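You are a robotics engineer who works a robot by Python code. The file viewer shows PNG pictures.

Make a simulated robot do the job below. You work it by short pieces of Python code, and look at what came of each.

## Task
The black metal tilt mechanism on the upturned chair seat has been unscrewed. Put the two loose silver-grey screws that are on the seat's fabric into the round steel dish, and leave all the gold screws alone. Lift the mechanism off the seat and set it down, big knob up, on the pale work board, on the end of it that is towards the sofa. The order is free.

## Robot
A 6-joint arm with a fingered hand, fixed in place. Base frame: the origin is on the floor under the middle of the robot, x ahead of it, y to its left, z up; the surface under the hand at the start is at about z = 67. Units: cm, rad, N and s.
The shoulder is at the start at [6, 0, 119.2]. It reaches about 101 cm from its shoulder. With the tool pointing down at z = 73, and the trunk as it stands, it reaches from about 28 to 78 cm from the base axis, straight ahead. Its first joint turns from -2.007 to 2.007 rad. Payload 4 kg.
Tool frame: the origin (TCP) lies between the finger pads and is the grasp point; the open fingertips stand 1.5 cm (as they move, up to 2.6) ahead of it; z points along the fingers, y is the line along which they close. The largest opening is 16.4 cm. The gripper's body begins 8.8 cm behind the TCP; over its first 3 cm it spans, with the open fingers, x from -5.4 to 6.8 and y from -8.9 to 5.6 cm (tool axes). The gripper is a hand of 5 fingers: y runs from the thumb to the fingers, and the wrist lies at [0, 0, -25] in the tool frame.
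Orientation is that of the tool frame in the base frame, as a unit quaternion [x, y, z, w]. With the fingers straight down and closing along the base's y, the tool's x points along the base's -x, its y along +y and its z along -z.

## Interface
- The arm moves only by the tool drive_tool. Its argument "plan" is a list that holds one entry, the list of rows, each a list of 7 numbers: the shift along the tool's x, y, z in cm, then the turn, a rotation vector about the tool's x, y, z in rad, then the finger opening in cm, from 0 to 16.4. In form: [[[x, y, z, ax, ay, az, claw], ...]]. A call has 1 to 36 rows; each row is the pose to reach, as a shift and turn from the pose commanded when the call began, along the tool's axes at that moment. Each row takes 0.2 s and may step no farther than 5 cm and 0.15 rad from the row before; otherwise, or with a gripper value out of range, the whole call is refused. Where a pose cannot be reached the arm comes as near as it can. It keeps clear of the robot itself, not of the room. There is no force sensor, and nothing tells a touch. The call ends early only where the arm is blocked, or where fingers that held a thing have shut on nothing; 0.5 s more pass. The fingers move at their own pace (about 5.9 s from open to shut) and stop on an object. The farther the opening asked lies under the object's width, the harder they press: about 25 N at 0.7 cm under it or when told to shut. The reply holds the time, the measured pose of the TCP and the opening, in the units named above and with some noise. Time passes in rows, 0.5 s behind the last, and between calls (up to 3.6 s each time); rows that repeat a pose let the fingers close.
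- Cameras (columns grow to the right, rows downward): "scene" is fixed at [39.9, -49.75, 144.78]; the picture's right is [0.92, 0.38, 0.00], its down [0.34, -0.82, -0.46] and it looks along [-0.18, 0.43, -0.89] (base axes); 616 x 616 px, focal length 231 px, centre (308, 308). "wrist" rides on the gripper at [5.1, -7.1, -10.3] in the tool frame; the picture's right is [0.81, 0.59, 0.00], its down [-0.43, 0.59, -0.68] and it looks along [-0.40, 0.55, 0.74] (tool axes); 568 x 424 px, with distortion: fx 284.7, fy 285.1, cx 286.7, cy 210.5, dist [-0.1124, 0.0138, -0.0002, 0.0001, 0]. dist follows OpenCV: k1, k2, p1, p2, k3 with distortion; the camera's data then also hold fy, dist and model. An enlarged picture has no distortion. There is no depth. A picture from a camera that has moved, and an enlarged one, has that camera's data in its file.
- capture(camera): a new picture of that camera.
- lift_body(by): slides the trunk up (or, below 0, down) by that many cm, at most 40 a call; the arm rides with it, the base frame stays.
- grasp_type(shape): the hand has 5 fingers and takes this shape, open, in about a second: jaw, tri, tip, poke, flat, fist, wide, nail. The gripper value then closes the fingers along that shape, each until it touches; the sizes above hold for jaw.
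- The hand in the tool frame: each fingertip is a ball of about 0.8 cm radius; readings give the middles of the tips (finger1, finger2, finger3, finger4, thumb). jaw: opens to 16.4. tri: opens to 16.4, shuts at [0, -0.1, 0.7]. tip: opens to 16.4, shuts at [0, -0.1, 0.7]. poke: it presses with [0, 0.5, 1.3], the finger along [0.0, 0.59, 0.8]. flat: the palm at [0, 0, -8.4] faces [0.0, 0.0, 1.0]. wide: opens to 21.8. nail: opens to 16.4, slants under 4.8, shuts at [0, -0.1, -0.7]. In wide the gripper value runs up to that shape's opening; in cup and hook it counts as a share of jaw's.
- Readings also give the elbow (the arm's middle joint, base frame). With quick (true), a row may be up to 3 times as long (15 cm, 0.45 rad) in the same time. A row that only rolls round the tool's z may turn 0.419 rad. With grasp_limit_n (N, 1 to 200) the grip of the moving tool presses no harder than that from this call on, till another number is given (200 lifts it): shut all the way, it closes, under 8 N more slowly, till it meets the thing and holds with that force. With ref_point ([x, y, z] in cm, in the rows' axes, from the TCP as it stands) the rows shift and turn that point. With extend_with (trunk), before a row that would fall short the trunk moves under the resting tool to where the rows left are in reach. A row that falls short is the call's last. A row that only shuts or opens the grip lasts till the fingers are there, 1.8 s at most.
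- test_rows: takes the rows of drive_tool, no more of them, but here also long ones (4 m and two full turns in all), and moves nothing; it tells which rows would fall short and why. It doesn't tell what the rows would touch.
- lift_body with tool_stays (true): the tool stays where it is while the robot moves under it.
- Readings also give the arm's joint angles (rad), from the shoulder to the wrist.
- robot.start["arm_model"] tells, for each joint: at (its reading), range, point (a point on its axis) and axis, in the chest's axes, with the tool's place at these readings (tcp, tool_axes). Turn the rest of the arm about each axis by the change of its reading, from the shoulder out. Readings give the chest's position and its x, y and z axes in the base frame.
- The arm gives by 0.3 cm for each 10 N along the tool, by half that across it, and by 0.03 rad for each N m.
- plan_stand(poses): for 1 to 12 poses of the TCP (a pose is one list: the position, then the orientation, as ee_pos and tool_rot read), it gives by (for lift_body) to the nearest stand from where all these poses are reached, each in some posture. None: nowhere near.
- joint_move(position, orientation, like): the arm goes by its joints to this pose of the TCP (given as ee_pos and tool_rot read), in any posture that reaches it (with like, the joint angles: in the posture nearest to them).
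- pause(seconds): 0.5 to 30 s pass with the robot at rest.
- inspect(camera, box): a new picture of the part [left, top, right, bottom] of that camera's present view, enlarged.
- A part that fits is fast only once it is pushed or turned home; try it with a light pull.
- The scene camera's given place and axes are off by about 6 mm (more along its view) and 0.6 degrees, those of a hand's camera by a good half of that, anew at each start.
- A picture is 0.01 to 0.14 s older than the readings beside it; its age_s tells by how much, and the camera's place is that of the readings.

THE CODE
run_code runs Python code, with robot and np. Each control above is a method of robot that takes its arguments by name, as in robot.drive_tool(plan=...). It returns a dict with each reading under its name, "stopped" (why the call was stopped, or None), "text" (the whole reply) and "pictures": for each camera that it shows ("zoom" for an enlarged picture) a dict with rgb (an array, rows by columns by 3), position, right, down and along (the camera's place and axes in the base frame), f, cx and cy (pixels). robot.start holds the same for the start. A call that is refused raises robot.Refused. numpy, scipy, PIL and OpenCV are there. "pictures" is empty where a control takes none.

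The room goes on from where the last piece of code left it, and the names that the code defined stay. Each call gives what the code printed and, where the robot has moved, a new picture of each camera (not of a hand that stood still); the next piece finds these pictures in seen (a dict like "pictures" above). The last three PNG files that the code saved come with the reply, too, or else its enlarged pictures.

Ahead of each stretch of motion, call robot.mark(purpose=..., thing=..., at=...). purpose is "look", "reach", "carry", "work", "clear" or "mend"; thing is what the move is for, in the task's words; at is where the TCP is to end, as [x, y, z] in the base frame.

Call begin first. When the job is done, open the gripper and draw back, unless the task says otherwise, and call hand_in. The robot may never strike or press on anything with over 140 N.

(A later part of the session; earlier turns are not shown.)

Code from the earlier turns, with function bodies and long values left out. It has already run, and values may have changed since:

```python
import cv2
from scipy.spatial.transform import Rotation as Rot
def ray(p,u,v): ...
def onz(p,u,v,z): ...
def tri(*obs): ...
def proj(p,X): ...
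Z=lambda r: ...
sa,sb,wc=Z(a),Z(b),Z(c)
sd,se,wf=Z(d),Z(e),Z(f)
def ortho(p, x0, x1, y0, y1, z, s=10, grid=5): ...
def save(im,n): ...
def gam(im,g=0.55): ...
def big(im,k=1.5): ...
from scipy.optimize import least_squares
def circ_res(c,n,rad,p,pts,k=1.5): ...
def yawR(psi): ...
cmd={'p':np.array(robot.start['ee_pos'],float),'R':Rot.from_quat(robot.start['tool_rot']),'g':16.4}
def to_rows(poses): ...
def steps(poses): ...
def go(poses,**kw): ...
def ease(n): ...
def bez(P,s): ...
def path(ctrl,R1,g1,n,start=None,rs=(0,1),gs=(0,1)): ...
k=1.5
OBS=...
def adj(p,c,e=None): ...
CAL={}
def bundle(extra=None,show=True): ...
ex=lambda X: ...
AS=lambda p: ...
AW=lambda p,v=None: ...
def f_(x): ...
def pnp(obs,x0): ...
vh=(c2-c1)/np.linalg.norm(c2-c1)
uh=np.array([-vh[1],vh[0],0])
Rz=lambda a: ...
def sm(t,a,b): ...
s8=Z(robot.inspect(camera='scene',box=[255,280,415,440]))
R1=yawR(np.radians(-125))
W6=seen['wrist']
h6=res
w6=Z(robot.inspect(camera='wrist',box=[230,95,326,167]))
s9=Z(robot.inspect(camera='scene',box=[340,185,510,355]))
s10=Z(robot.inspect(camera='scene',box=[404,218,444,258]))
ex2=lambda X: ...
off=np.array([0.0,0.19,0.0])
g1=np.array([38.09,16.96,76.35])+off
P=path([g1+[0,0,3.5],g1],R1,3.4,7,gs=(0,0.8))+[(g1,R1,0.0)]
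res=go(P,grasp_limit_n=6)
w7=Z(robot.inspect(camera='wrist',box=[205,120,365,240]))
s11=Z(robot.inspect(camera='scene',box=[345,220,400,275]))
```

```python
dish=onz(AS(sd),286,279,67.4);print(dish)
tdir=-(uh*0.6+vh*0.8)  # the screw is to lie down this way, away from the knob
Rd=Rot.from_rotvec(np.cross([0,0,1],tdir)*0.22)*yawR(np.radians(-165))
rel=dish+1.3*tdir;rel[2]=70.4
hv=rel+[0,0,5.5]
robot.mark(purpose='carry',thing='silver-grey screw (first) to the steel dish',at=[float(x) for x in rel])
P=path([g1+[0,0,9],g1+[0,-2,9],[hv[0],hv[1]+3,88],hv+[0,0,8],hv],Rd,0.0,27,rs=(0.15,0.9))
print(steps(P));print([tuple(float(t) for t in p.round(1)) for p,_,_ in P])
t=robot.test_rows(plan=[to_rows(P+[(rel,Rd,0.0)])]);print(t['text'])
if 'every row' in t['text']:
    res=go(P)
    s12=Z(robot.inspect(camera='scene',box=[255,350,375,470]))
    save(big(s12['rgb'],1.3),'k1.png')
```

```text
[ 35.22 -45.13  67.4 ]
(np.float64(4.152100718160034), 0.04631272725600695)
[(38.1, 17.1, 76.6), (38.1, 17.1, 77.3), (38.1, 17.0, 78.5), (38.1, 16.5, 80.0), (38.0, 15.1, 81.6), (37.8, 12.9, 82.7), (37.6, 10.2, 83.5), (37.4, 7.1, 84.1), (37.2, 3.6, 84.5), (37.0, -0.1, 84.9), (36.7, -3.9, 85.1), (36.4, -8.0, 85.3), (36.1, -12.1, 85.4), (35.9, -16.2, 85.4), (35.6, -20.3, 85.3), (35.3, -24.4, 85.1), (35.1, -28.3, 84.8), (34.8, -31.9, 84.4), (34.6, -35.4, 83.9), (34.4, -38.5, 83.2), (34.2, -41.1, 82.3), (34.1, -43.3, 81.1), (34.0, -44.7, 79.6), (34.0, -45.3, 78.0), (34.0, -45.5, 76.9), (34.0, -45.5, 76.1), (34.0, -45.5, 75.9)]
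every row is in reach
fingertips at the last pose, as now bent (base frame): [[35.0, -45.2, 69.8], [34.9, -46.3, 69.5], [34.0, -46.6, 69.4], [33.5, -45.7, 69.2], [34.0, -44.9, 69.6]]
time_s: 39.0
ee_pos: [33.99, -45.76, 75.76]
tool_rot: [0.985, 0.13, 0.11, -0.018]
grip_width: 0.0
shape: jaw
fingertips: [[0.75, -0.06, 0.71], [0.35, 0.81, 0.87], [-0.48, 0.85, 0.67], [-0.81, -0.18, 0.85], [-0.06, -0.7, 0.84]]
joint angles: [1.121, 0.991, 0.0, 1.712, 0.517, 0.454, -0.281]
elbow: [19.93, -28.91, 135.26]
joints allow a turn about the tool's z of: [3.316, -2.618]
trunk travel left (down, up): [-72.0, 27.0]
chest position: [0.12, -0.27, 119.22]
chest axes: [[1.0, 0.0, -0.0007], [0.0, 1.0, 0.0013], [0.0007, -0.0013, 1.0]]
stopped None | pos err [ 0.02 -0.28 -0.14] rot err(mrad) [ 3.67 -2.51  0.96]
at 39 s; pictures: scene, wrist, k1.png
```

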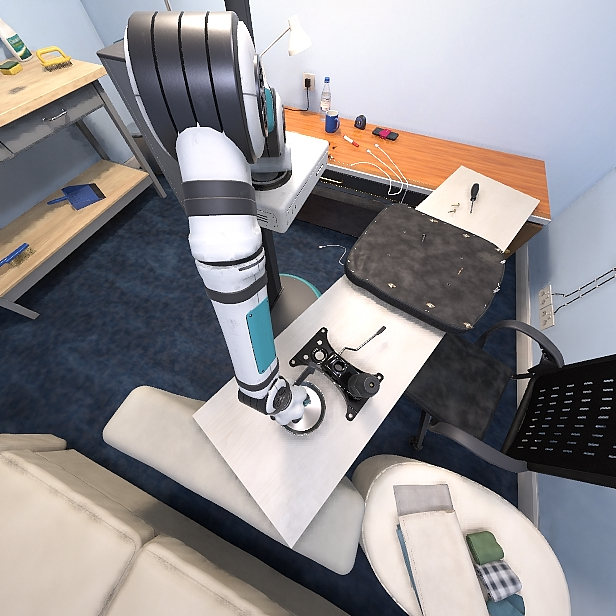

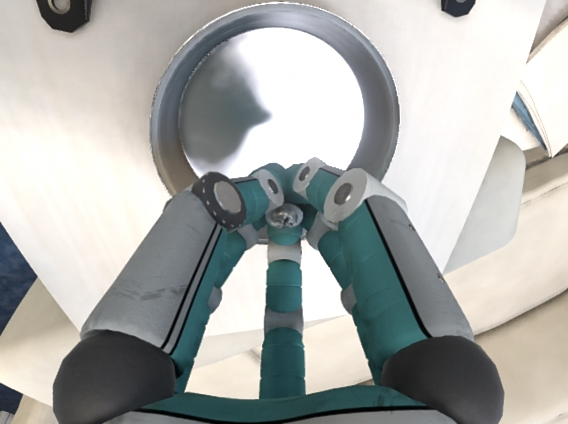

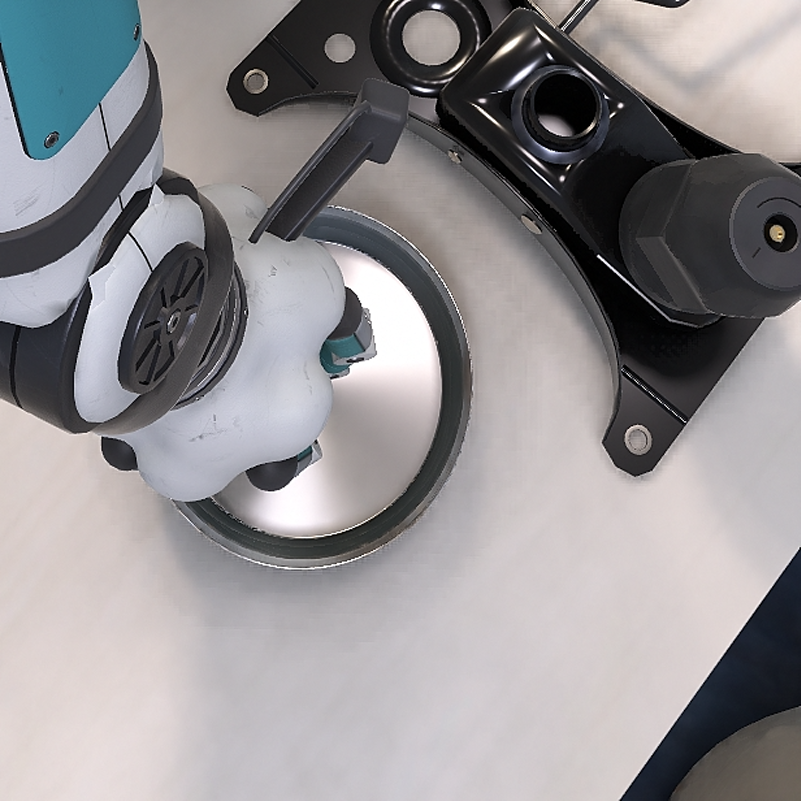

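```python
W7=seen['wrist']
rim_s=[(119,735),(160,627),(262,580),(365,627),(409,738),(367,848),(265,895),(160,848)]
flo_s=[(147,740),(181,650),(265,612),(348,650),(383,740),(349,831),(265,870),(181,832)]
rim_w=[(149,130),(160,78),(200,27),(275,1),(345,20),(385,62),(400,115),(392,165),(160,180)]
flo_w=[(179,125),(190,78),(225,41),(272,27),(320,39),(355,75),(365,115),(355,155),(190,165)]
zz=np.array([0,0,1.])
for nm,a_,b_ in [('rim',rim_s,rim_w),('floor',flo_s,flo_w)]:
    s=least_squares(lambda x:circ_res(x[:3],zz,x[3],AS(s8),a_)+circ_res(x[:3],zz,x[3],AW(W7),b_,1),[35,-45,69,7]);print(nm,s.x,s.cost)
```

```text
rim [ 35.14 -45.17  71.55   7.31] 0.1866942165378562
floor [ 35.17 -45.19  68.73   6.18] 0.13523305698830845
at 39 s; pictures: none, as the robot has not moved
```

```python
w8=Z(robot.inspect(camera='wrist',box=[130,0,420,216]))
im=big(w8['rgb'],2).copy()
def drawc(im,p,c,rad,kk,col):
    for t in np.linspace(0,2*np.pi,72):
        u,v=proj(p,np.array(c)+rad*np.array([np.cos(t),np.sin(t),0]))*kk;cv2.circle(im,(int(u),int(v)),2,col,-1)
drawc(im,AW(w8),[35.14,-45.17,71.55],7.31,2,(255,0,0));drawc(im,AW(w8),[35.17,-45.19,68.73],6.18,2,(0,200,0))
save(im,'k1.png')
im=big(s8['rgb'],1.5).copy()
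drawc(im,AS(s8),[35.14,-45.17,71.55],7.31,1.5,(255,0,0));drawc(im,AS(s8),[35.17,-45.19,68.73],6.18,1.5,(0,200,0))
save(big(im[540:924,80:464],2),'k2.png')
print(tri((AS(s12),258/1.3,115/1.3),(AW(W7),72,32)),tri((AS(s12),637/1.3,476/1.3),(AW(W7),468,14)))
```

```text
(array([ 28.75, -35.67,  72.16]), array([0.19, 0.19])) (array([ 50.52, -43.02,  67.42]), array([0.27, 0.27]))
at 39 s; pictures: k1.png, k2.png
```

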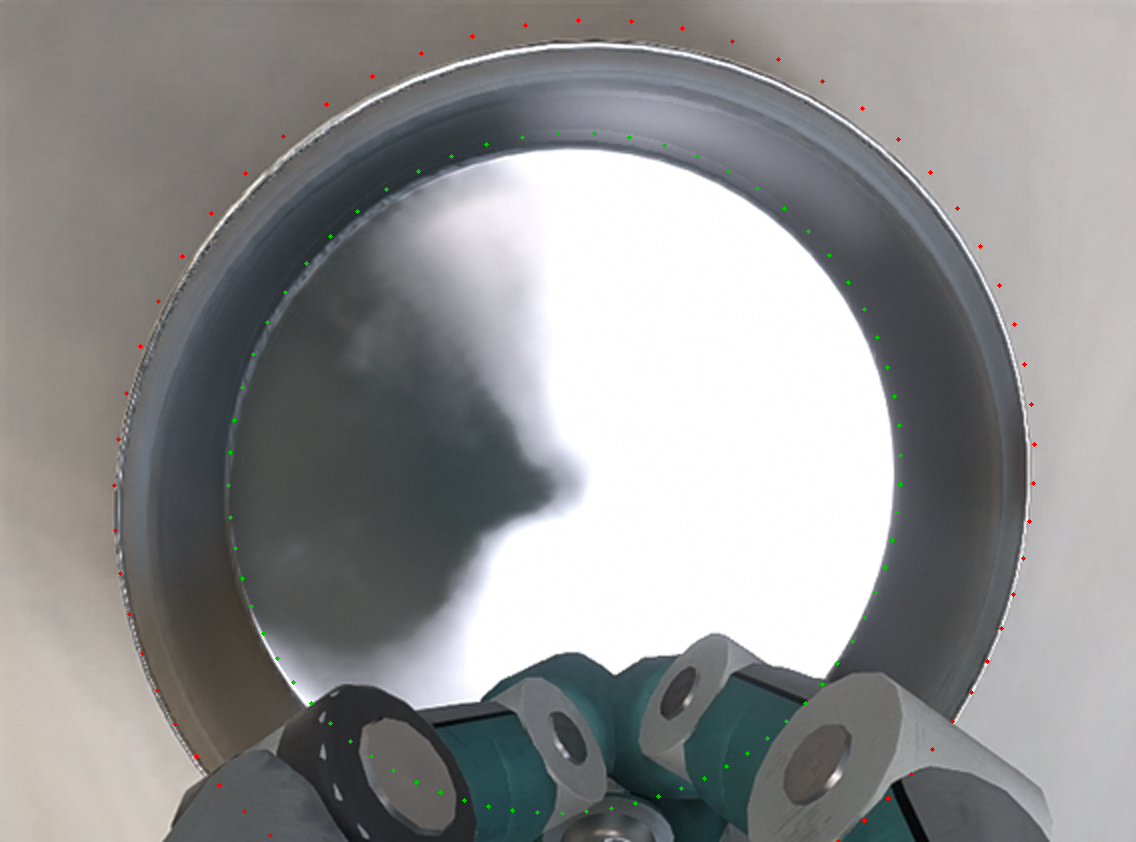

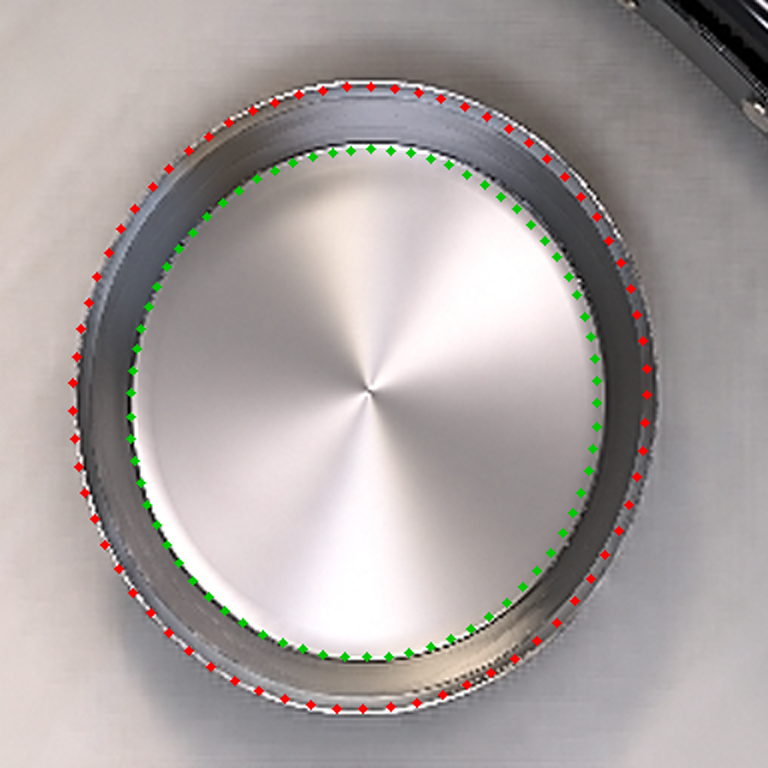

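```python
rim_w=[(116,500),(131,385),(190,255),(300,140),(430,68),(590,41),(750,72),(880,155),(975,275),(1027,430),(1018,580),(965,700),(135,640),(195,760)]
flo_w=[(231,490),(252,375),(310,272),(410,185),(570,148),(720,185),(825,270),(882,385),(893,480),(875,585),(830,670),(250,595),(300,690)]
rim_s=[(80+u/2,540+v/2) for u,v in [(77,400),(368,79),(658,395),(365,714)]]
flo_s=[(80+u/2,540+v/2) for u,v in [(135,400),(370,145),(604,400),(367,658)]]
for nm,a_,b_ in [('rim',rim_s,rim_w),('floor',flo_s,flo_w)]:
    s=least_squares(lambda x:circ_res(x[:3]+[x[4],x[5],0],zz,x[3],AS(s8),a_)+circ_res(x[:3],zz,x[3],AW(w8),b_,2),[35,-45,69,7,0,0]);print(nm,s.x,s.cost)
for z in (67,67.5,68,68.5): print(onz(AW(w8),556/2,482/2,z))
```

```text
rim [ 35.01 -45.49  71.18   7.47   0.25   0.47] 0.012321190239124145
floor [ 35.09 -45.44  68.27   6.26   0.17   0.39] 0.003533817833946089
[ 35.12 -44.61  67.  ]
[ 35.12 -44.45  67.5 ]
[ 35.11 -44.29  68.  ]
[ 35.11 -44.14  68.5 ]
at 39 s; pictures: none, as the robot has not moved
```

```python
def tool_ray(p,rs,u,v):
    o,d=ray(AW(p),u,v);Ri=Rot.from_quat(rs['tool_rot']).inv();return Ri.apply(o-np.array(rs['ee_pos'])),Ri.apply(d)
J={}
for nm,p,rs,uv in [('mid0',W7,res,(221,199)),('dist0',W7,res,(271,186)),('mid4.5',W6,h6,(160,146)),('dist4.5',W6,h6,(233,146))]:
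    o,d=tool_ray(p,rs,*uv);J[nm]=o+d*(0.95-o[0])/d[0];print(nm,J[nm])
dish=np.array([35.08,-45.42,67.7])
def clear_rim(p,R,g):
    m=J['mid0']+(J['mid4.5']-J['mid0'])*g/4.5;d=J['dist0']+(J['dist4.5']-J['dist0'])*g/4.5;best=9
    for an in np.radians([-90,-18,54,126,198]):
        for t in np.linspace(0,1,6):
            q=m+(d-m)*t;X=p+R.apply([-q[1]*np.cos(an),-q[1]*np.sin(an),q[2]])
            best=min(best,np.hypot(np.linalg.norm(X[:2]-dish[:2])-7.3,X[2]-71.2)-1.2)
    return best
for o_ in (1.3,0.5,0,-0.5):
    q=dish+o_*tdir;q[2]=70.6;print(o_,clear_rim(q,Rd,0),clear_rim(q,Rd,3.5))
```

```text
mid0 [ 0.95 -3.89 -4.24]
dist0 [ 0.95 -1.85 -1.54]
mid4.5 [ 0.95 -6.07 -4.46]
dist4.5 [ 0.95 -4.12 -1.75]
1.3 1.7535655566864643 0.4757298014133442
0.5 2.267010459735335 0.993916556315295
0 2.5833448020475833 1.3344189442001932
-0.5 2.929110826632905 1.634415605485181
at 39 s; pictures: none, as the robot has not moved
```

```python
rel=np.array([35.05,-45.2,70.7])
robot.mark(purpose='carry',thing='silver-grey screw (first) to the steel dish',at=[float(x) for x in rel])
P=path([rel],Rd,0.0,6)+[(rel,Rd,3.2)]
res=go(P)
w9=Z(robot.inspect(camera='wrist',box=[130,90,430,315]))
wp=np.array([36.5,-38,85.5])
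robot.mark(purpose='clear',thing='silver-grey screw (first)',at=[float(x) for x in wp])
P=path([rel-9*Rd.apply([0,0,1]),wp],yawR(np.radians(-150)),6.5,10,rs=(0.2,1),gs=(0.35,1));print(steps(P))
res=go(P)
save(big(w9['rgb'],1.3),'k1.png')
```

```text
time_s: 41.7
ee_pos: [35.17, -45.48, 70.51]
tool_rot: [0.985, 0.13, 0.109, -0.018]
grip_width: 3.27
shape: jaw
fingertips: [[2.27, -0.78, 0.6], [1.38, 1.9, 0.54], [-1.33, 2.05, 0.54], [-2.23, -0.76, 0.73], [-0.03, -2.42, 0.72]]
joint angles: [1.1, 1.122, 0.0, 1.627, 0.572, 0.408, -0.321]
elbow: [20.86, -30.13, 131.02]
joints allow a turn about the tool's z of: [3.316, -2.618]
trunk travel left (down, up): [-72.0, 27.0]
chest position: [0.13, -0.27, 119.22]
chest axes: [[1.0, 0.0, -0.0008], [0.0, 1.0, 0.0013], [0.0008, -0.0013, 1.0]]
stopped None | pos err [ 0.12 -0.28 -0.19] rot err(mrad) [ 3.41 -0.53  0.99]
(np.float64(2.699419690873982), 0.05402453884187738)
time_s: 44.8
ee_pos: [36.62, -38.28, 85.29]
tool_rot: [0.965, 0.261, 0.0, -0.002]
grip_width: 6.48
shape: jaw
fingertips: [[3.82, -1.23, 0.57], [2.43, 3.32, 0.68], [-2.45, 3.33, 0.59], [-3.81, -1.22, 0.72], [0.01, -4.12, 0.59]]
joint angles: [0.897, 0.698, 0.0, 1.93, 0.003, 0.515, 0.147]
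elbow: [22.1, -19.97, 143.73]
joints allow a turn about the tool's z of: [2.793, -3.142]
trunk travel left (down, up): [-72.0, 27.0]
chest position: [0.05, -0.09, 119.15]
chest axes: [[1.0, 0.0, -0.001], [0.0, 1.0, 0.0007], [0.001, -0.0007, 1.0]]
stopped None | pos err [ 0.12 -0.28 -0.21] rot err(mrad) [3.86 1.04 4.69]
at 45 s; pictures: scene, wrist, k1.png
```

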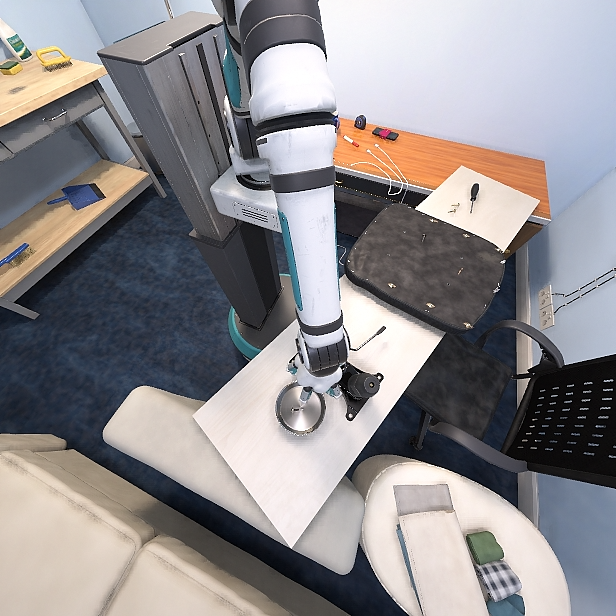

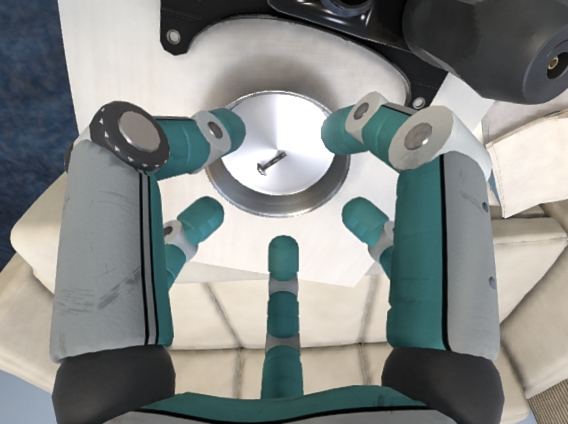

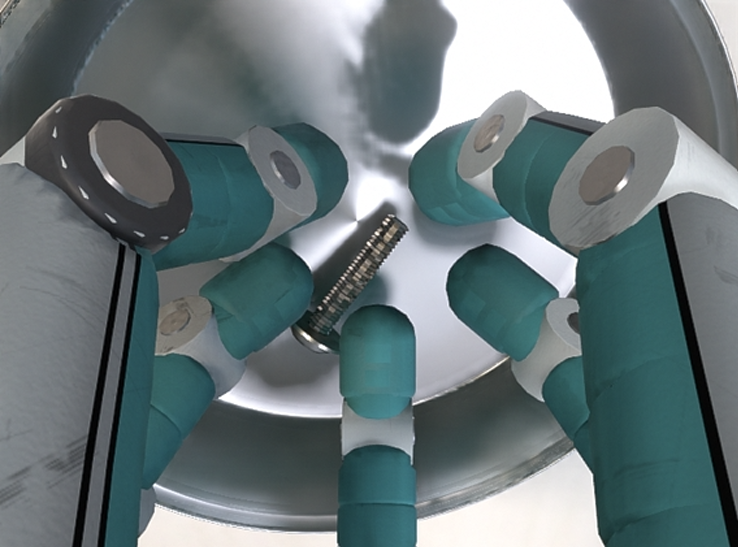

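```python
g2=np.array([56.79,33.2,74.15])
robot.mark(purpose='reach',thing='lying silver-grey screw',at=[float(x) for x in g2])
r_=robot.grasp_type(shape='nail');print(r_['text'])
cmd['g']=16.4
R2=yawR(np.radians(-92.7))
hv2=g2+[0,0.2,3.8]
P=path([[38,-25,88],[56,30,88],hv2],R2,2.0,27,rs=(0,0.85))
P=[(p,R,2.0) for p,R,g in P];print(steps(P))
res=go(P,grasp_limit_n=25)
w10=Z(robot.inspect(camera='wrist',box=[215,100,355,230]))
s13=Z(robot.inspect(camera='scene',box=[399,205,449,255]))
save(big(w10['rgb'],1.8),'k1.png');save(big(s13['rgb'],1.3),'k2.png')
```

```text
time_s: 45.7
ee_pos: [36.57, -38.32, 85.31]
tool_rot: [0.965, 0.261, 0.001, -0.002]
grip_width: 16.04
shape: nail
fingertips: [[10.74, -3.52, -0.75], [5.2, 7.18, 0.66], [-5.26, 7.12, 0.73], [-10.76, -3.47, -0.63], [0.01, -8.91, 0.62]]
joint angles: [0.897, 0.698, 0.0, 1.93, 0.003, 0.515, 0.145]
elbow: [22.1, -19.97, 143.73]
trunk travel left (down, up): [-72.0, 27.0]
chest position: [0.04, -0.09, 119.15]
chest axes: [[1.0, 0.0, -0.0009], [0.0, 1.0, 0.0008], [0.0009, -0.0008, 1.0]]
(np.float64(4.438220592985004), 0.055985844657212853)
time_s: 52.3
ee_pos: [56.76, 33.23, 77.9]
tool_rot: [0.724, 0.69, 0.001, 0.0]
grip_width: 1.98
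shape: nail
fingertips: [[10.92, -3.47, -0.76], [1.05, 1.38, -0.8], [-0.93, 1.39, -0.62], [-11.14, -3.52, -0.9], [-0.04, -1.86, -0.73]]
joint angles: [-0.579, 1.063, 0.0, 1.428, 0.002, 0.648, 0.625]
elbow: [33.77, 17.65, 132.64]
joints allow a turn about the tool's z of: [2.269, -3.491]
trunk travel left (down, up): [-72.0, 27.0]
chest position: [0.21, 0.27, 119.16]
chest axes: [[1.0, 0.0, -0.0018], [0.0, 1.0, -0.0022], [0.0018, 0.0022, 1.0]]
stopped None | pos err [-0.03 -0.17 -0.05] rot err(mrad) [ 1.38 -1.45 -0.96]
at 52 s; pictures: scene, wrist, k1.png, k2.png
```

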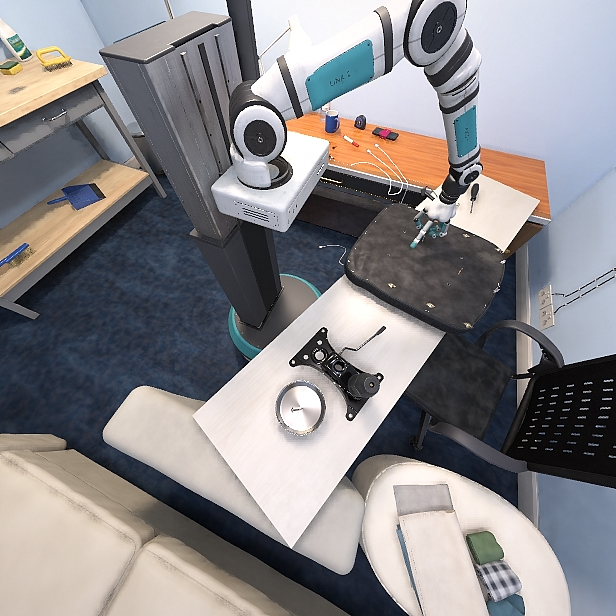

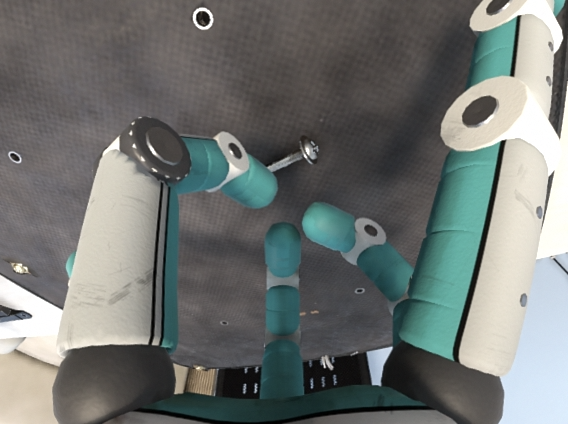

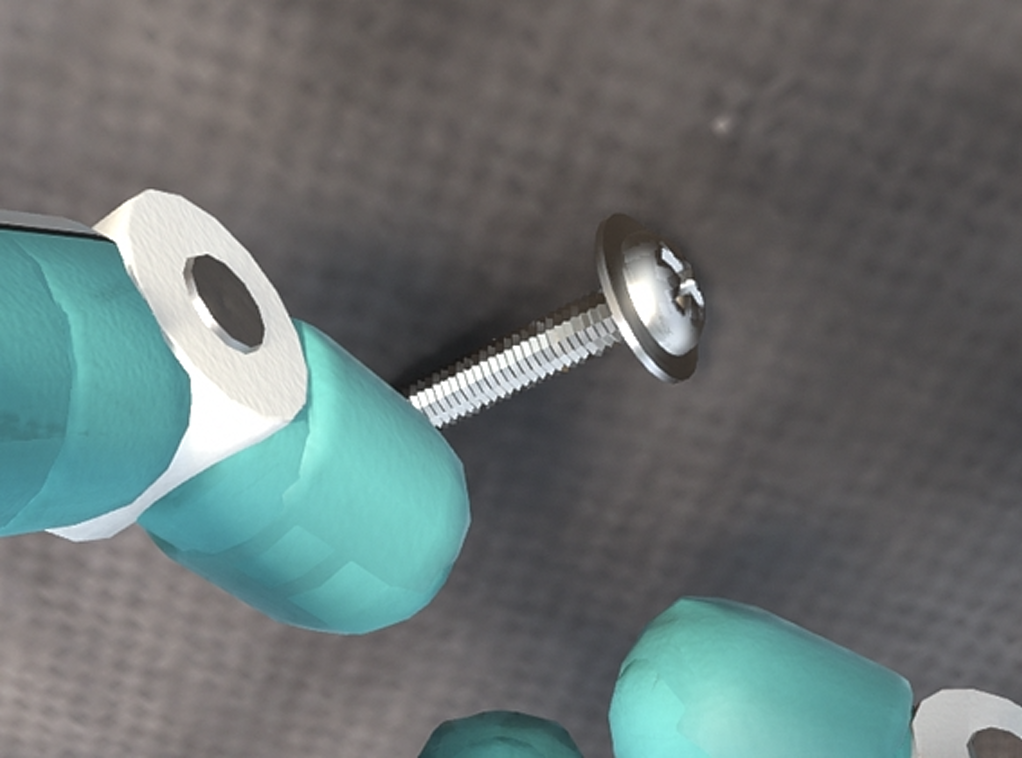

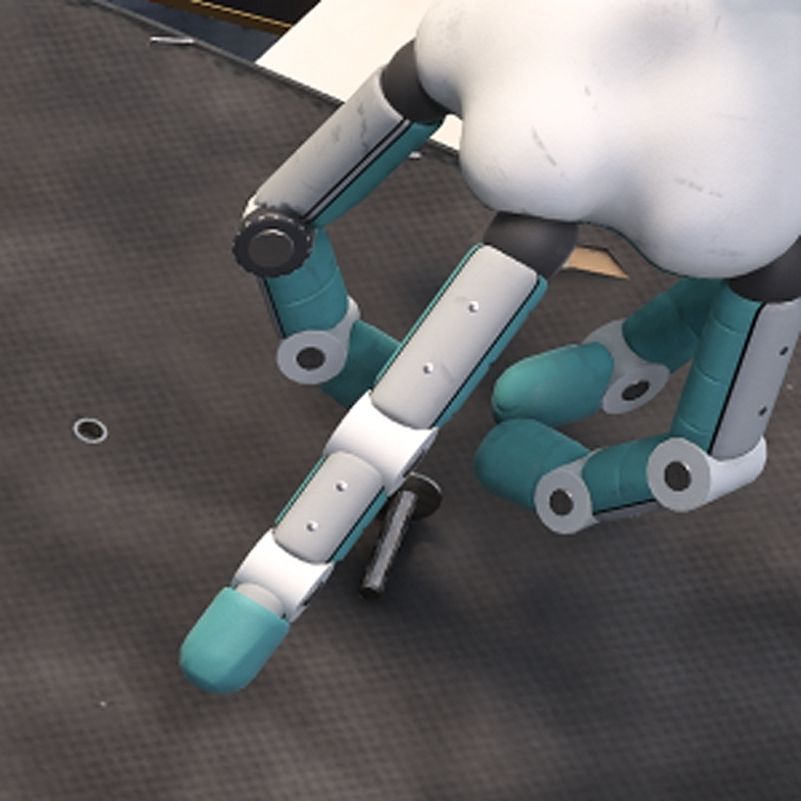

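```python
W8=seen['wrist'];h8=res
OBS['fl2']=[(s10,'S',314,275),(wc,0,277,275),(w10,8,646/1.8,298/1.8)]
OBS['hD']=[(s13,'S',90/1.3,431/1.3),(W8,8,203,18)]
OBS['hA'].append((W8,8,15,157))
OBS['hB'].append((W8,8,224.5,323))
OBS['hC']=[(s9,'S',660/k,396/k),(W8,8,359.5,290.5)]
OBS['speck']=[(wc,0,325,278),(w10,8,722/1.8,124/1.8)]
ex3=lambda X:ex2(X)+[(X['hA'][2]-X['hC'][2])/.08,(X['hA'][2]-X['hD'][2])/.08,(X['speck'][2]-X['hD'][2])/.08]
bundle(ex3,show=False)
X=CAL['X'];print({n_:X[n_] for n_ in ['fl2','hA','hB','hC','hD','speck']})
zs=X['hD'][2]-0.03
tip2=onz(AS(s10),279,371,zs+0.27);print(tip2, onz(AW(w10,8),425/1.8,405/1.8,zs+0.38))
dirs=X['fl2']-tip2;print(np.degrees(np.arctan2(dirs[1],dirs[0])))
```

```text
cost 18.6104512620436 cs [-0.79 -0.2  -0.54] [ 1.89  4.09 -5.63] cw [ 0.1  -0.08  0.12] [ 0.2   3.12 -5.75]
{'fl2': array([56.92, 34.72, 74.54]), 'hA': array([45.63, 19.58, 73.7 ]), 'hB': array([69.53, 14.33, 73.69]), 'hC': array([72.8 , 29.52, 73.68]), 'hD': array([48.96, 34.79, 73.68]), 'speck': array([56.3 , 36.09, 73.68])}
[56.77 31.58 73.92] [56.78 32.04 74.03]
87.28102509168328
at 52 s; pictures: none, as the robot has not moved
```

```python
g2=np.array([56.86,32.87,73.72]);g2c=g2+[0.02,0.17,0.05]
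robot.mark(purpose='reach',thing='lying silver-grey screw',at=[float(x) for x in g2])
res=go(path([g2c+[0,0,2.5],g2c],R2,1.65,6,gs=(0,0.15)))
w11=Z(robot.inspect(camera='wrist',box=[215,145,365,260]))
s14=Z(robot.inspect(camera='scene',box=[399,210,449,260]))
save(big(w11['rgb'],1.6),'k1.png');save(big(s14['rgb'],1.3),'k2.png')
```

```text
time_s: 53.8
ee_pos: [56.77, 32.89, 73.67]
tool_rot: [0.724, 0.69, 0.0, 0.0]
grip_width: 1.59
shape: nail
fingertips: [[11.26, -3.73, -1.16], [0.89, 1.3, -0.75], [-0.83, 1.28, -0.66], [-11.14, -3.52, -0.9], [0.01, -1.65, -0.66]]
joint angles: [-0.572, 1.159, 0.0, 1.37, 0.002, 0.609, 0.618]
elbow: [34.45, 18.49, 129.52]
joints allow a turn about the tool's z of: [2.269, -3.491]
trunk travel left (down, up): [-72.0, 27.0]
chest position: [0.22, 0.27, 119.16]
chest axes: [[1.0, 0.0, -0.0019], [0.0, 1.0, -0.0023], [0.0019, 0.0023, 1.0]]
stopped None | pos err [-0.11 -0.15 -0.1 ] rot err(mrad) [ 0.    0.   -0.96]
at 54 s; pictures: scene, wrist, k1.png, k2.png
```

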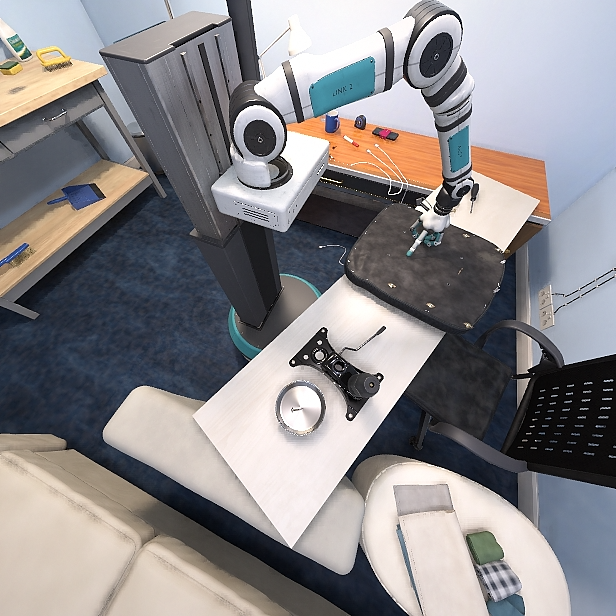

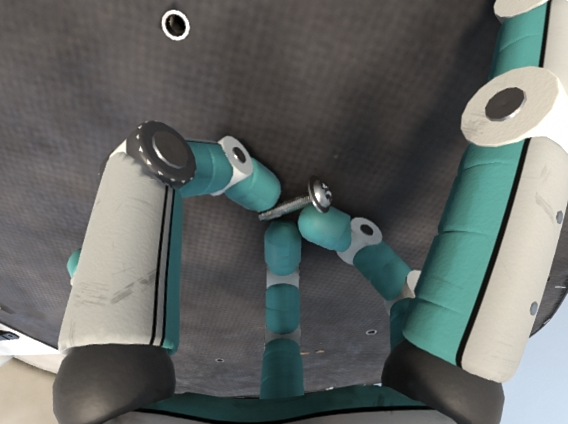

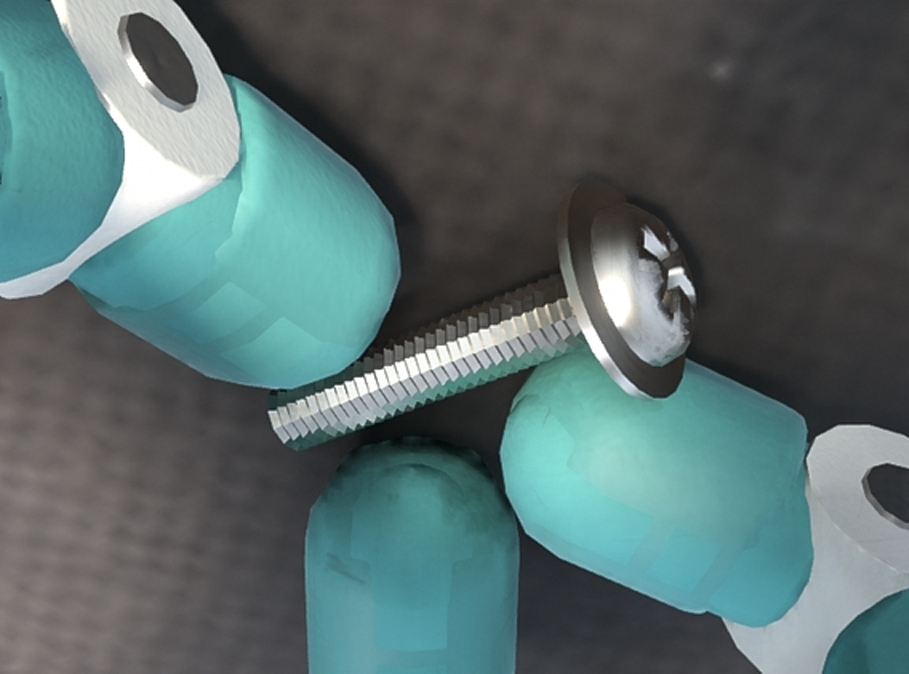

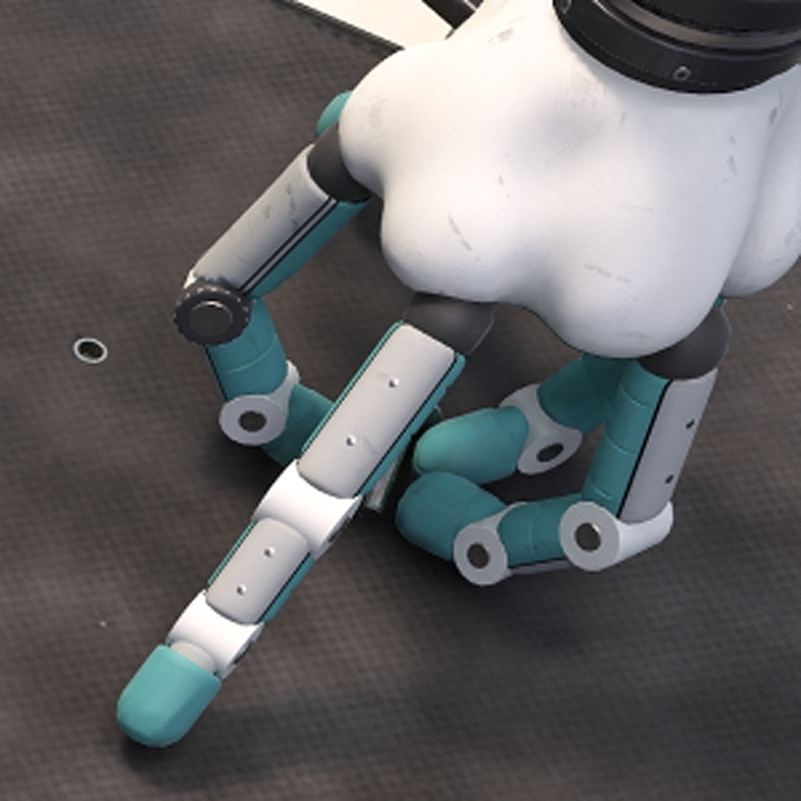

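```python
W9=seen['wrist'];h9=res
OBS['fl2'].append((w11,9,623/1.6,289/1.6))
OBS['hD'].append((W9,9,175.5,24))
OBS['speck'].append((w11,9,722/1.6,70/1.6))
OBS['hC'].append((W9,9,371.5,332))
OBS['hB'].append((W9,9,220,360))
bundle(ex3,show=False)
X=CAL['X'];Ri=Rot.from_quat(res['tool_rot']).inv()
for n_ in ['fl2','hD','speck']: print(n_,X[n_],Ri.apply(X[n_]-res['ee_pos']))
print(CAL['ev'][9])
```

```text
cost 19.610157296911275 cs [-0.76 -0.2  -0.55] [ 1.7   4.   -6.24] cw [ 0.11 -0.07  0.12] [ 0.09  3.23 -6.39]
fl2 [56.91 34.74 74.53] [ 1.86  0.05 -0.86]
hD [48.94 34.8  73.68] [ 1.53 -7.91 -0.01]
speck [56.29 36.1  73.69] [ 3.18 -0.64 -0.02]
[ 0.01  0.03  0.01 -0.   -0.    0.  ]
at 54 s; pictures: none, as the robot has not moved
```

```python
res=go([(g2c,R2,0.0)],grasp_limit_n=5)
w12=Z(robot.inspect(camera='wrist',box=[215,145,365,260]))
robot.mark(purpose='carry',thing='silver-grey screw (second) to the steel dish',at=[36.0,-44.5,69.5])
res=go([(g2c+[0,0,d],R2,0.0) for d in (0.5,1.3,2.1,2.9)])
w13=Z(robot.inspect(camera='wrist',box=[215,145,365,260]))
save(np.hstack([w12['rgb'],w13['rgb']]),'k1.png')
```

```text
time_s: 55.3
ee_pos: [56.87, 32.9, 73.87]
tool_rot: [0.724, 0.69, 0.0, 0.0]
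grip_width: 0.14
shape: nail
fingertips: [[10.47, -3.39, -0.38], [0.77, 0.73, -0.5], [-0.7, 0.85, -0.61], [-10.52, -3.35, -0.44], [0.03, -0.83, -0.81]]
joint angles: [-0.572, 1.157, 0.0, 1.37, 0.002, 0.611, 0.618]
elbow: [34.65, 18.03, 129.93]
joints allow a turn about the tool's z of: [2.269, -3.491]
trunk travel left (down, up): [-72.0, 27.0]
chest position: [0.19, 0.25, 119.16]
chest axes: [[1.0, 0.0, -0.0016], [0.0, 1.0, -0.0021], [0.0016, 0.0021, 1.0]]
stopped None | pos err [-0.01 -0.14  0.1 ] rot err(mrad) [ 0.    0.   -0.96]
time_s: 56.6
ee_pos: [56.83, 32.96, 76.73]
tool_rot: [0.724, 0.69, 0.001, 0.0]
grip_width: 0.15
shape: nail
fingertips: [[9.87, -3.19, 0.12], [0.68, 0.8, -0.74], [-0.71, 0.75, -0.72], [-9.52, -3.14, 0.19], [0.03, -0.83, -0.81]]
joint angles: [-0.572, 1.091, 0.0, 1.414, 0.002, 0.632, 0.618]
elbow: [33.89, 17.6, 131.62]
joints allow a turn about the tool's z of: [2.269, -3.491]
trunk travel left (down, up): [-72.0, 27.0]
chest position: [0.21, 0.26, 119.16]
chest axes: [[1.0, 0.0, -0.0018], [0.0, 1.0, -0.0022], [0.0018, 0.0022, 1.0]]
stopped None | pos err [-0.05 -0.08  0.06] rot err(mrad) [ 1.38 -1.45 -0.96]
at 57 s; pictures: scene, wrist, k1.png
```

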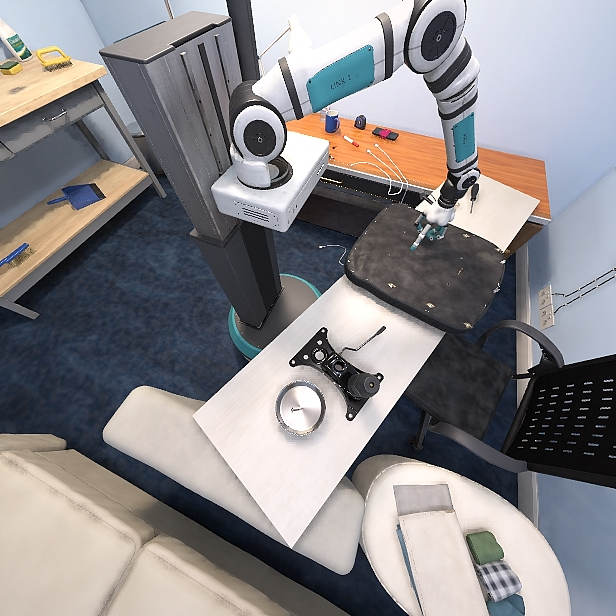

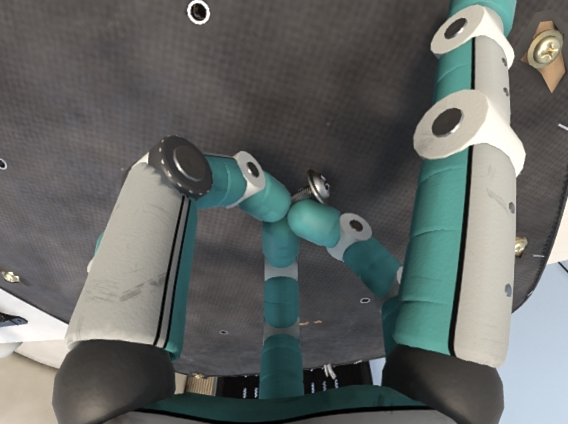

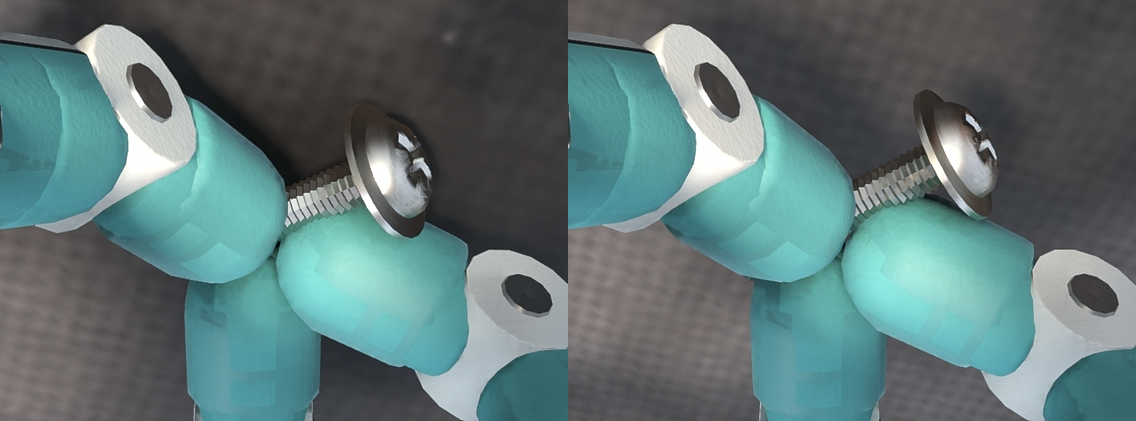

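```python
rr=robot.inspect(camera='wrist',box=[215,145,365,260]);w14=Z(rr);print(rr['text'])
s15=Z(robot.inspect(camera='scene',box=[406,212,446,252]))
save(np.hstack([w13['rgb'],w14['rgb']]),'k1.png');save(big(s15['rgb'],1.3),'k2.png')
o,d=tool_ray(w13,res,953-568,154);print(o+d*(1.86-o[0])/d[0], o+d*(0-o[1])/d[1])
s16=Z(robot.inspect(camera='scene',box=[265,372,337,444]));save(s16['rgb'],'k3.png')
```

```text
3.62 times; it has an f, cx and cy of its own
[ 1.86 -0.38 -0.85] [ 1.68  0.   -0.32]
at 57 s; pictures: k1.png, k2.png, k3.png
```

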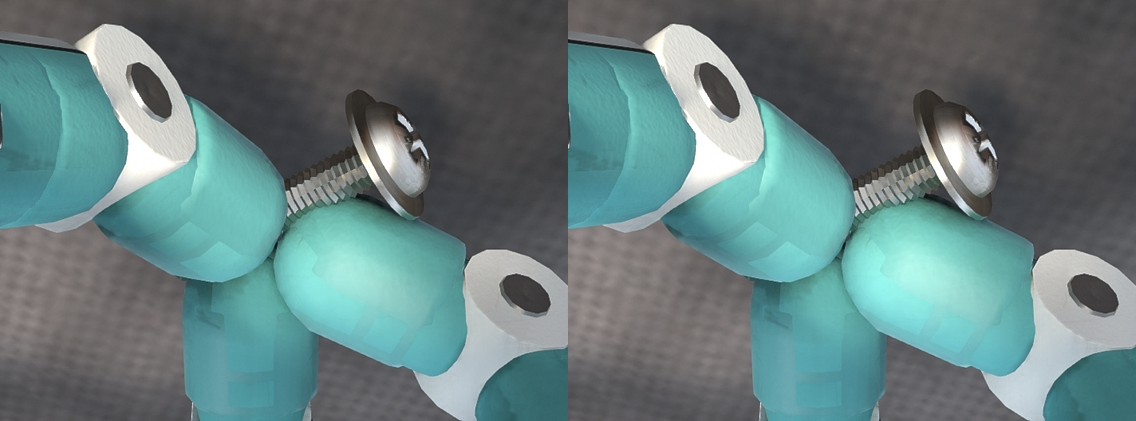

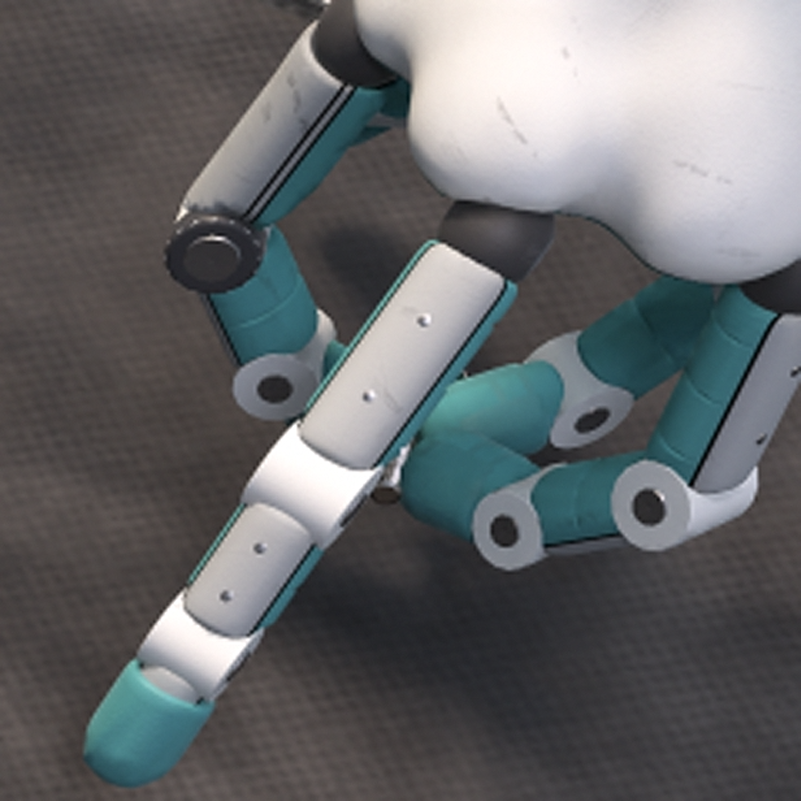

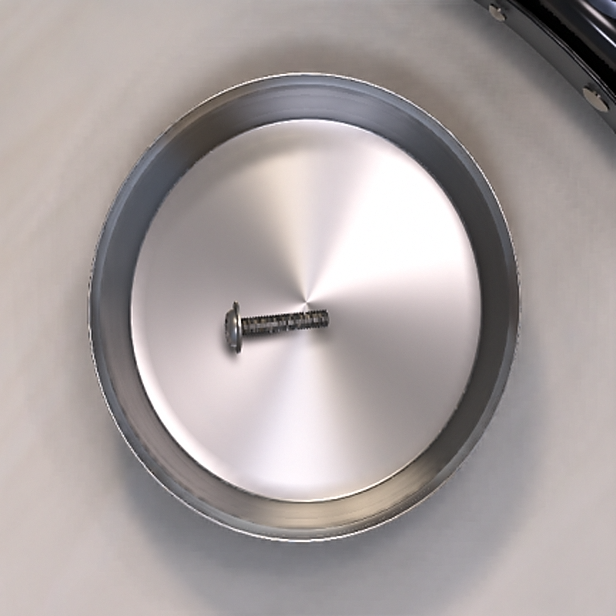

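```python
R3=yawR(np.radians(-180))
hv3=np.array([35.0,-43.4,75.5])
P=path([g2c+[0,-2,9],[36,0,82],[32,-36,85],hv3+[0,0,7],hv3],R3,0.0,32,rs=(0.05,0.95))
print(steps(P))
kn=np.array([50.6,-33.5])
print('knob clearance',min(np.linalg.norm((p+R.apply(q))[:2]-kn)-3.6-1.2 for p,R,_ in P for q in ([11,-3.6,0],[3.5,4.8,-4],[5.8,-8,-10])))
print([tuple(float(t) for t in p.round(1)) for p,_,_ in P[::2]])
t=robot.test_rows(plan=[to_rows(P)]);print(t['text'])
robot.mark(purpose='carry',thing='silver-grey screw (second) to the steel dish',at=[35.0,-43.6,69.5])
if 'every row' in t['text']:
    res=go(P)
```

```text
(np.float64(4.150558953639347), 0.06792201060386216)
knob clearance 0.9457310041952229
[(56.9, 33.0, 76.9), (56.4, 31.9, 78.0), (55.1, 29.3, 79.2), (53.1, 25.3, 80.1), (50.5, 20.0, 80.9), (47.8, 13.8, 81.5), (44.9, 6.7, 82.0), (42.2, -1.0, 82.4), (39.7, -8.9, 82.7), (37.7, -16.8, 82.8), (36.1, -24.3, 82.7), (35.1, -31.1, 82.2), (34.6, -36.9, 81.4), (34.7, -41.2, 79.7), (34.9, -43.1, 77.3), (35.0, -43.4, 75.7)]
every row is in reach
fingertips at the last pose, as now bent (base frame): [[44.9, -40.4, 75.3], [35.8, -44.4, 76.0], [34.4, -44.4, 76.0], [25.6, -40.6, 75.1], [35.1, -42.7, 76.1]]
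time_s: 64.3
ee_pos: [35.07, -43.74, 75.4]
tool_rot: [1.0, 0.001, -0.001, -0.001]
grip_width: 0.18
shape: nail
fingertips: [[9.87, -3.19, 0.12], [0.68, 0.8, -0.74], [-0.71, 0.75, -0.72], [-9.38, -3.03, 0.3], [-0.01, -0.81, -0.65]]
joint angles: [0.984, 0.988, 0.0, 1.714, 0.003, 0.443, 0.583]
elbow: [23.54, -26.24, 135.57]
joints allow a turn about the tool's z of: [2.443, -3.491]
trunk travel left (down, up): [-72.0, 27.0]
chest position: [0.12, -0.11, 119.16]
chest axes: [[1.0, 0.0, -0.001], [0.0, 1.0, 0.0011], [0.001, -0.0011, 1.0]]
stopped None | pos err [ 0.07 -0.34 -0.1 ] rot err(mrad) [2. 2. 2.]
at 64 s; pictures: scene, wrist
```

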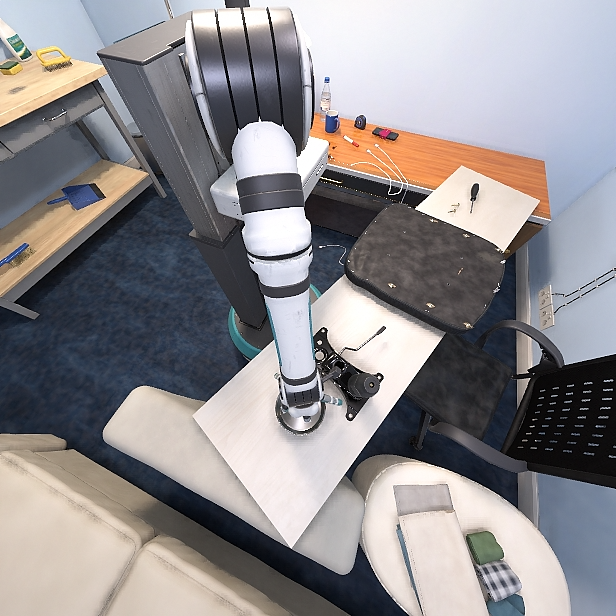

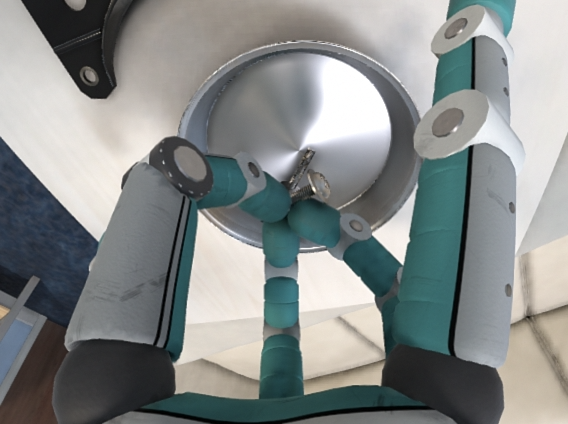

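```python
rel3=np.array([34.65,-43.65,69.6])
robot.mark(purpose='carry',thing='silver-grey screw (second) to the steel dish',at=[34.7,-44.0,69.5])
res=go(path([rel3+[0,0,3],rel3],R3,0.0,7)+[(rel3,R3,2.0)])
w15=Z(robot.inspect(camera='wrist',box=[170,110,410,290]));save(big(w15['rgb'],1.4),'k1.png')
```

```text
time_s: 67.3
ee_pos: [34.75, -43.84, 69.46]
tool_rot: [1.0, 0.001, -0.001, -0.001]
grip_width: 2.0
shape: nail
fingertips: [[10.9, -3.59, -0.7], [1.07, 1.48, -0.79], [-1.05, 1.42, -0.68], [-11.08, -3.73, -1.01], [-0.05, -1.8, -0.7]]
joint angles: [0.991, 1.134, 0.0, 1.625, 0.003, 0.386, 0.574]
elbow: [24.34, -27.8, 130.86]
joints allow a turn about the tool's z of: [2.443, -3.491]
trunk travel left (down, up): [-72.0, 27.0]
chest position: [0.12, -0.12, 119.16]
chest axes: [[1.0, 0.0, -0.001], [0.0, 1.0, 0.0011], [0.001, -0.0011, 1.0]]
stopped None | pos err [ 0.1  -0.19 -0.14] rot err(mrad) [2. 2. 2.]
at 67 s; pictures: scene, wrist, k1.png
```

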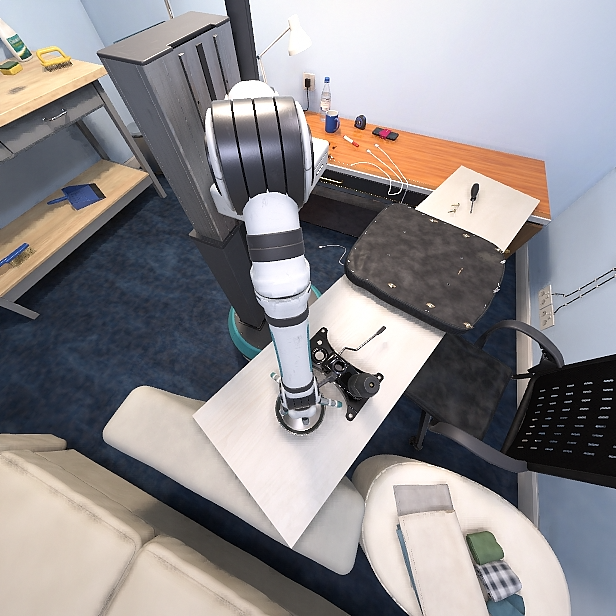

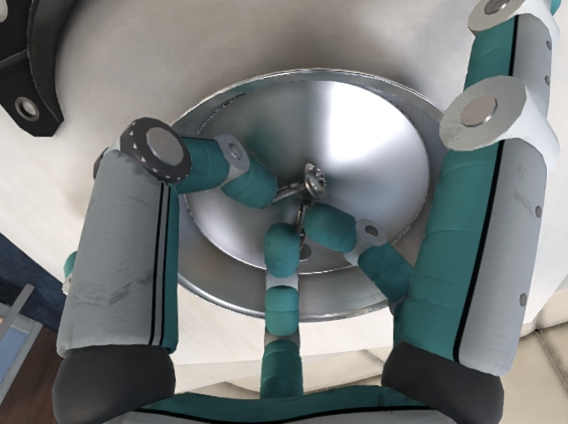

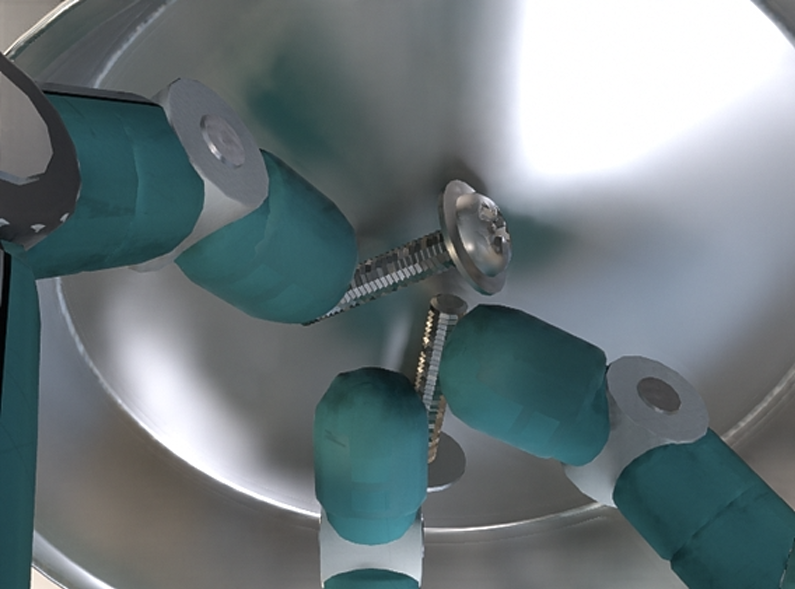

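```python
fin=np.array([31.0,-41.0,94.0])
robot.mark(purpose='clear',thing='steel dish and screws',at=[float(x) for x in fin])
P=path([rel3+[0,0,12],fin],R3,16.4,15)
P=[(p,R,2.0 if p[2]<74 else 16.4) for p,R,g in P]
res=go(P,grasp_limit_n=200)
wz=Z(robot.inspect(camera='wrist',box=[170,20,390,185]))
sz=Z(robot.inspect(camera='scene',box=[250,300,410,460]))
sy=Z(robot.inspect(camera='scene',box=[340,175,510,345]))
save(big(wz['rgb'],1.4),'k1.png');save(big(sz['rgb'],1.4),'k2.png');save(big(sy['rgb'],1.4),'k3.png')
```

```text
time_s: 70.6
ee_pos: [31.05, -41.19, 93.93]
tool_rot: [1.0, 0.001, 0.0, -0.001]
grip_width: 16.38
shape: nail
fingertips: [[11.27, -3.72, -1.09], [5.31, 7.25, 0.71], [-5.31, 7.31, 0.73], [-11.24, -3.73, -1.14], [-0.02, -9.04, 0.66]]
joint angles: [1.026, 0.496, 0.0, 1.983, 0.002, 0.665, 0.541]
elbow: [16.89, -17.53, 148.37]
joints allow a turn about the tool's z of: [2.443, -3.491]
trunk travel left (down, up): [-72.0, 27.0]
chest position: [0.08, -0.06, 119.16]
chest axes: [[1.0, 0.0, -0.0006], [0.0, 1.0, 0.0007], [0.0006, -0.0007, 1.0]]
stopped None | pos err [ 0.05 -0.19 -0.07] rot err(mrad) [2. 0. 2.]
at 71 s; pictures: scene, wrist, k1.png, k2.png, k3.png
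```

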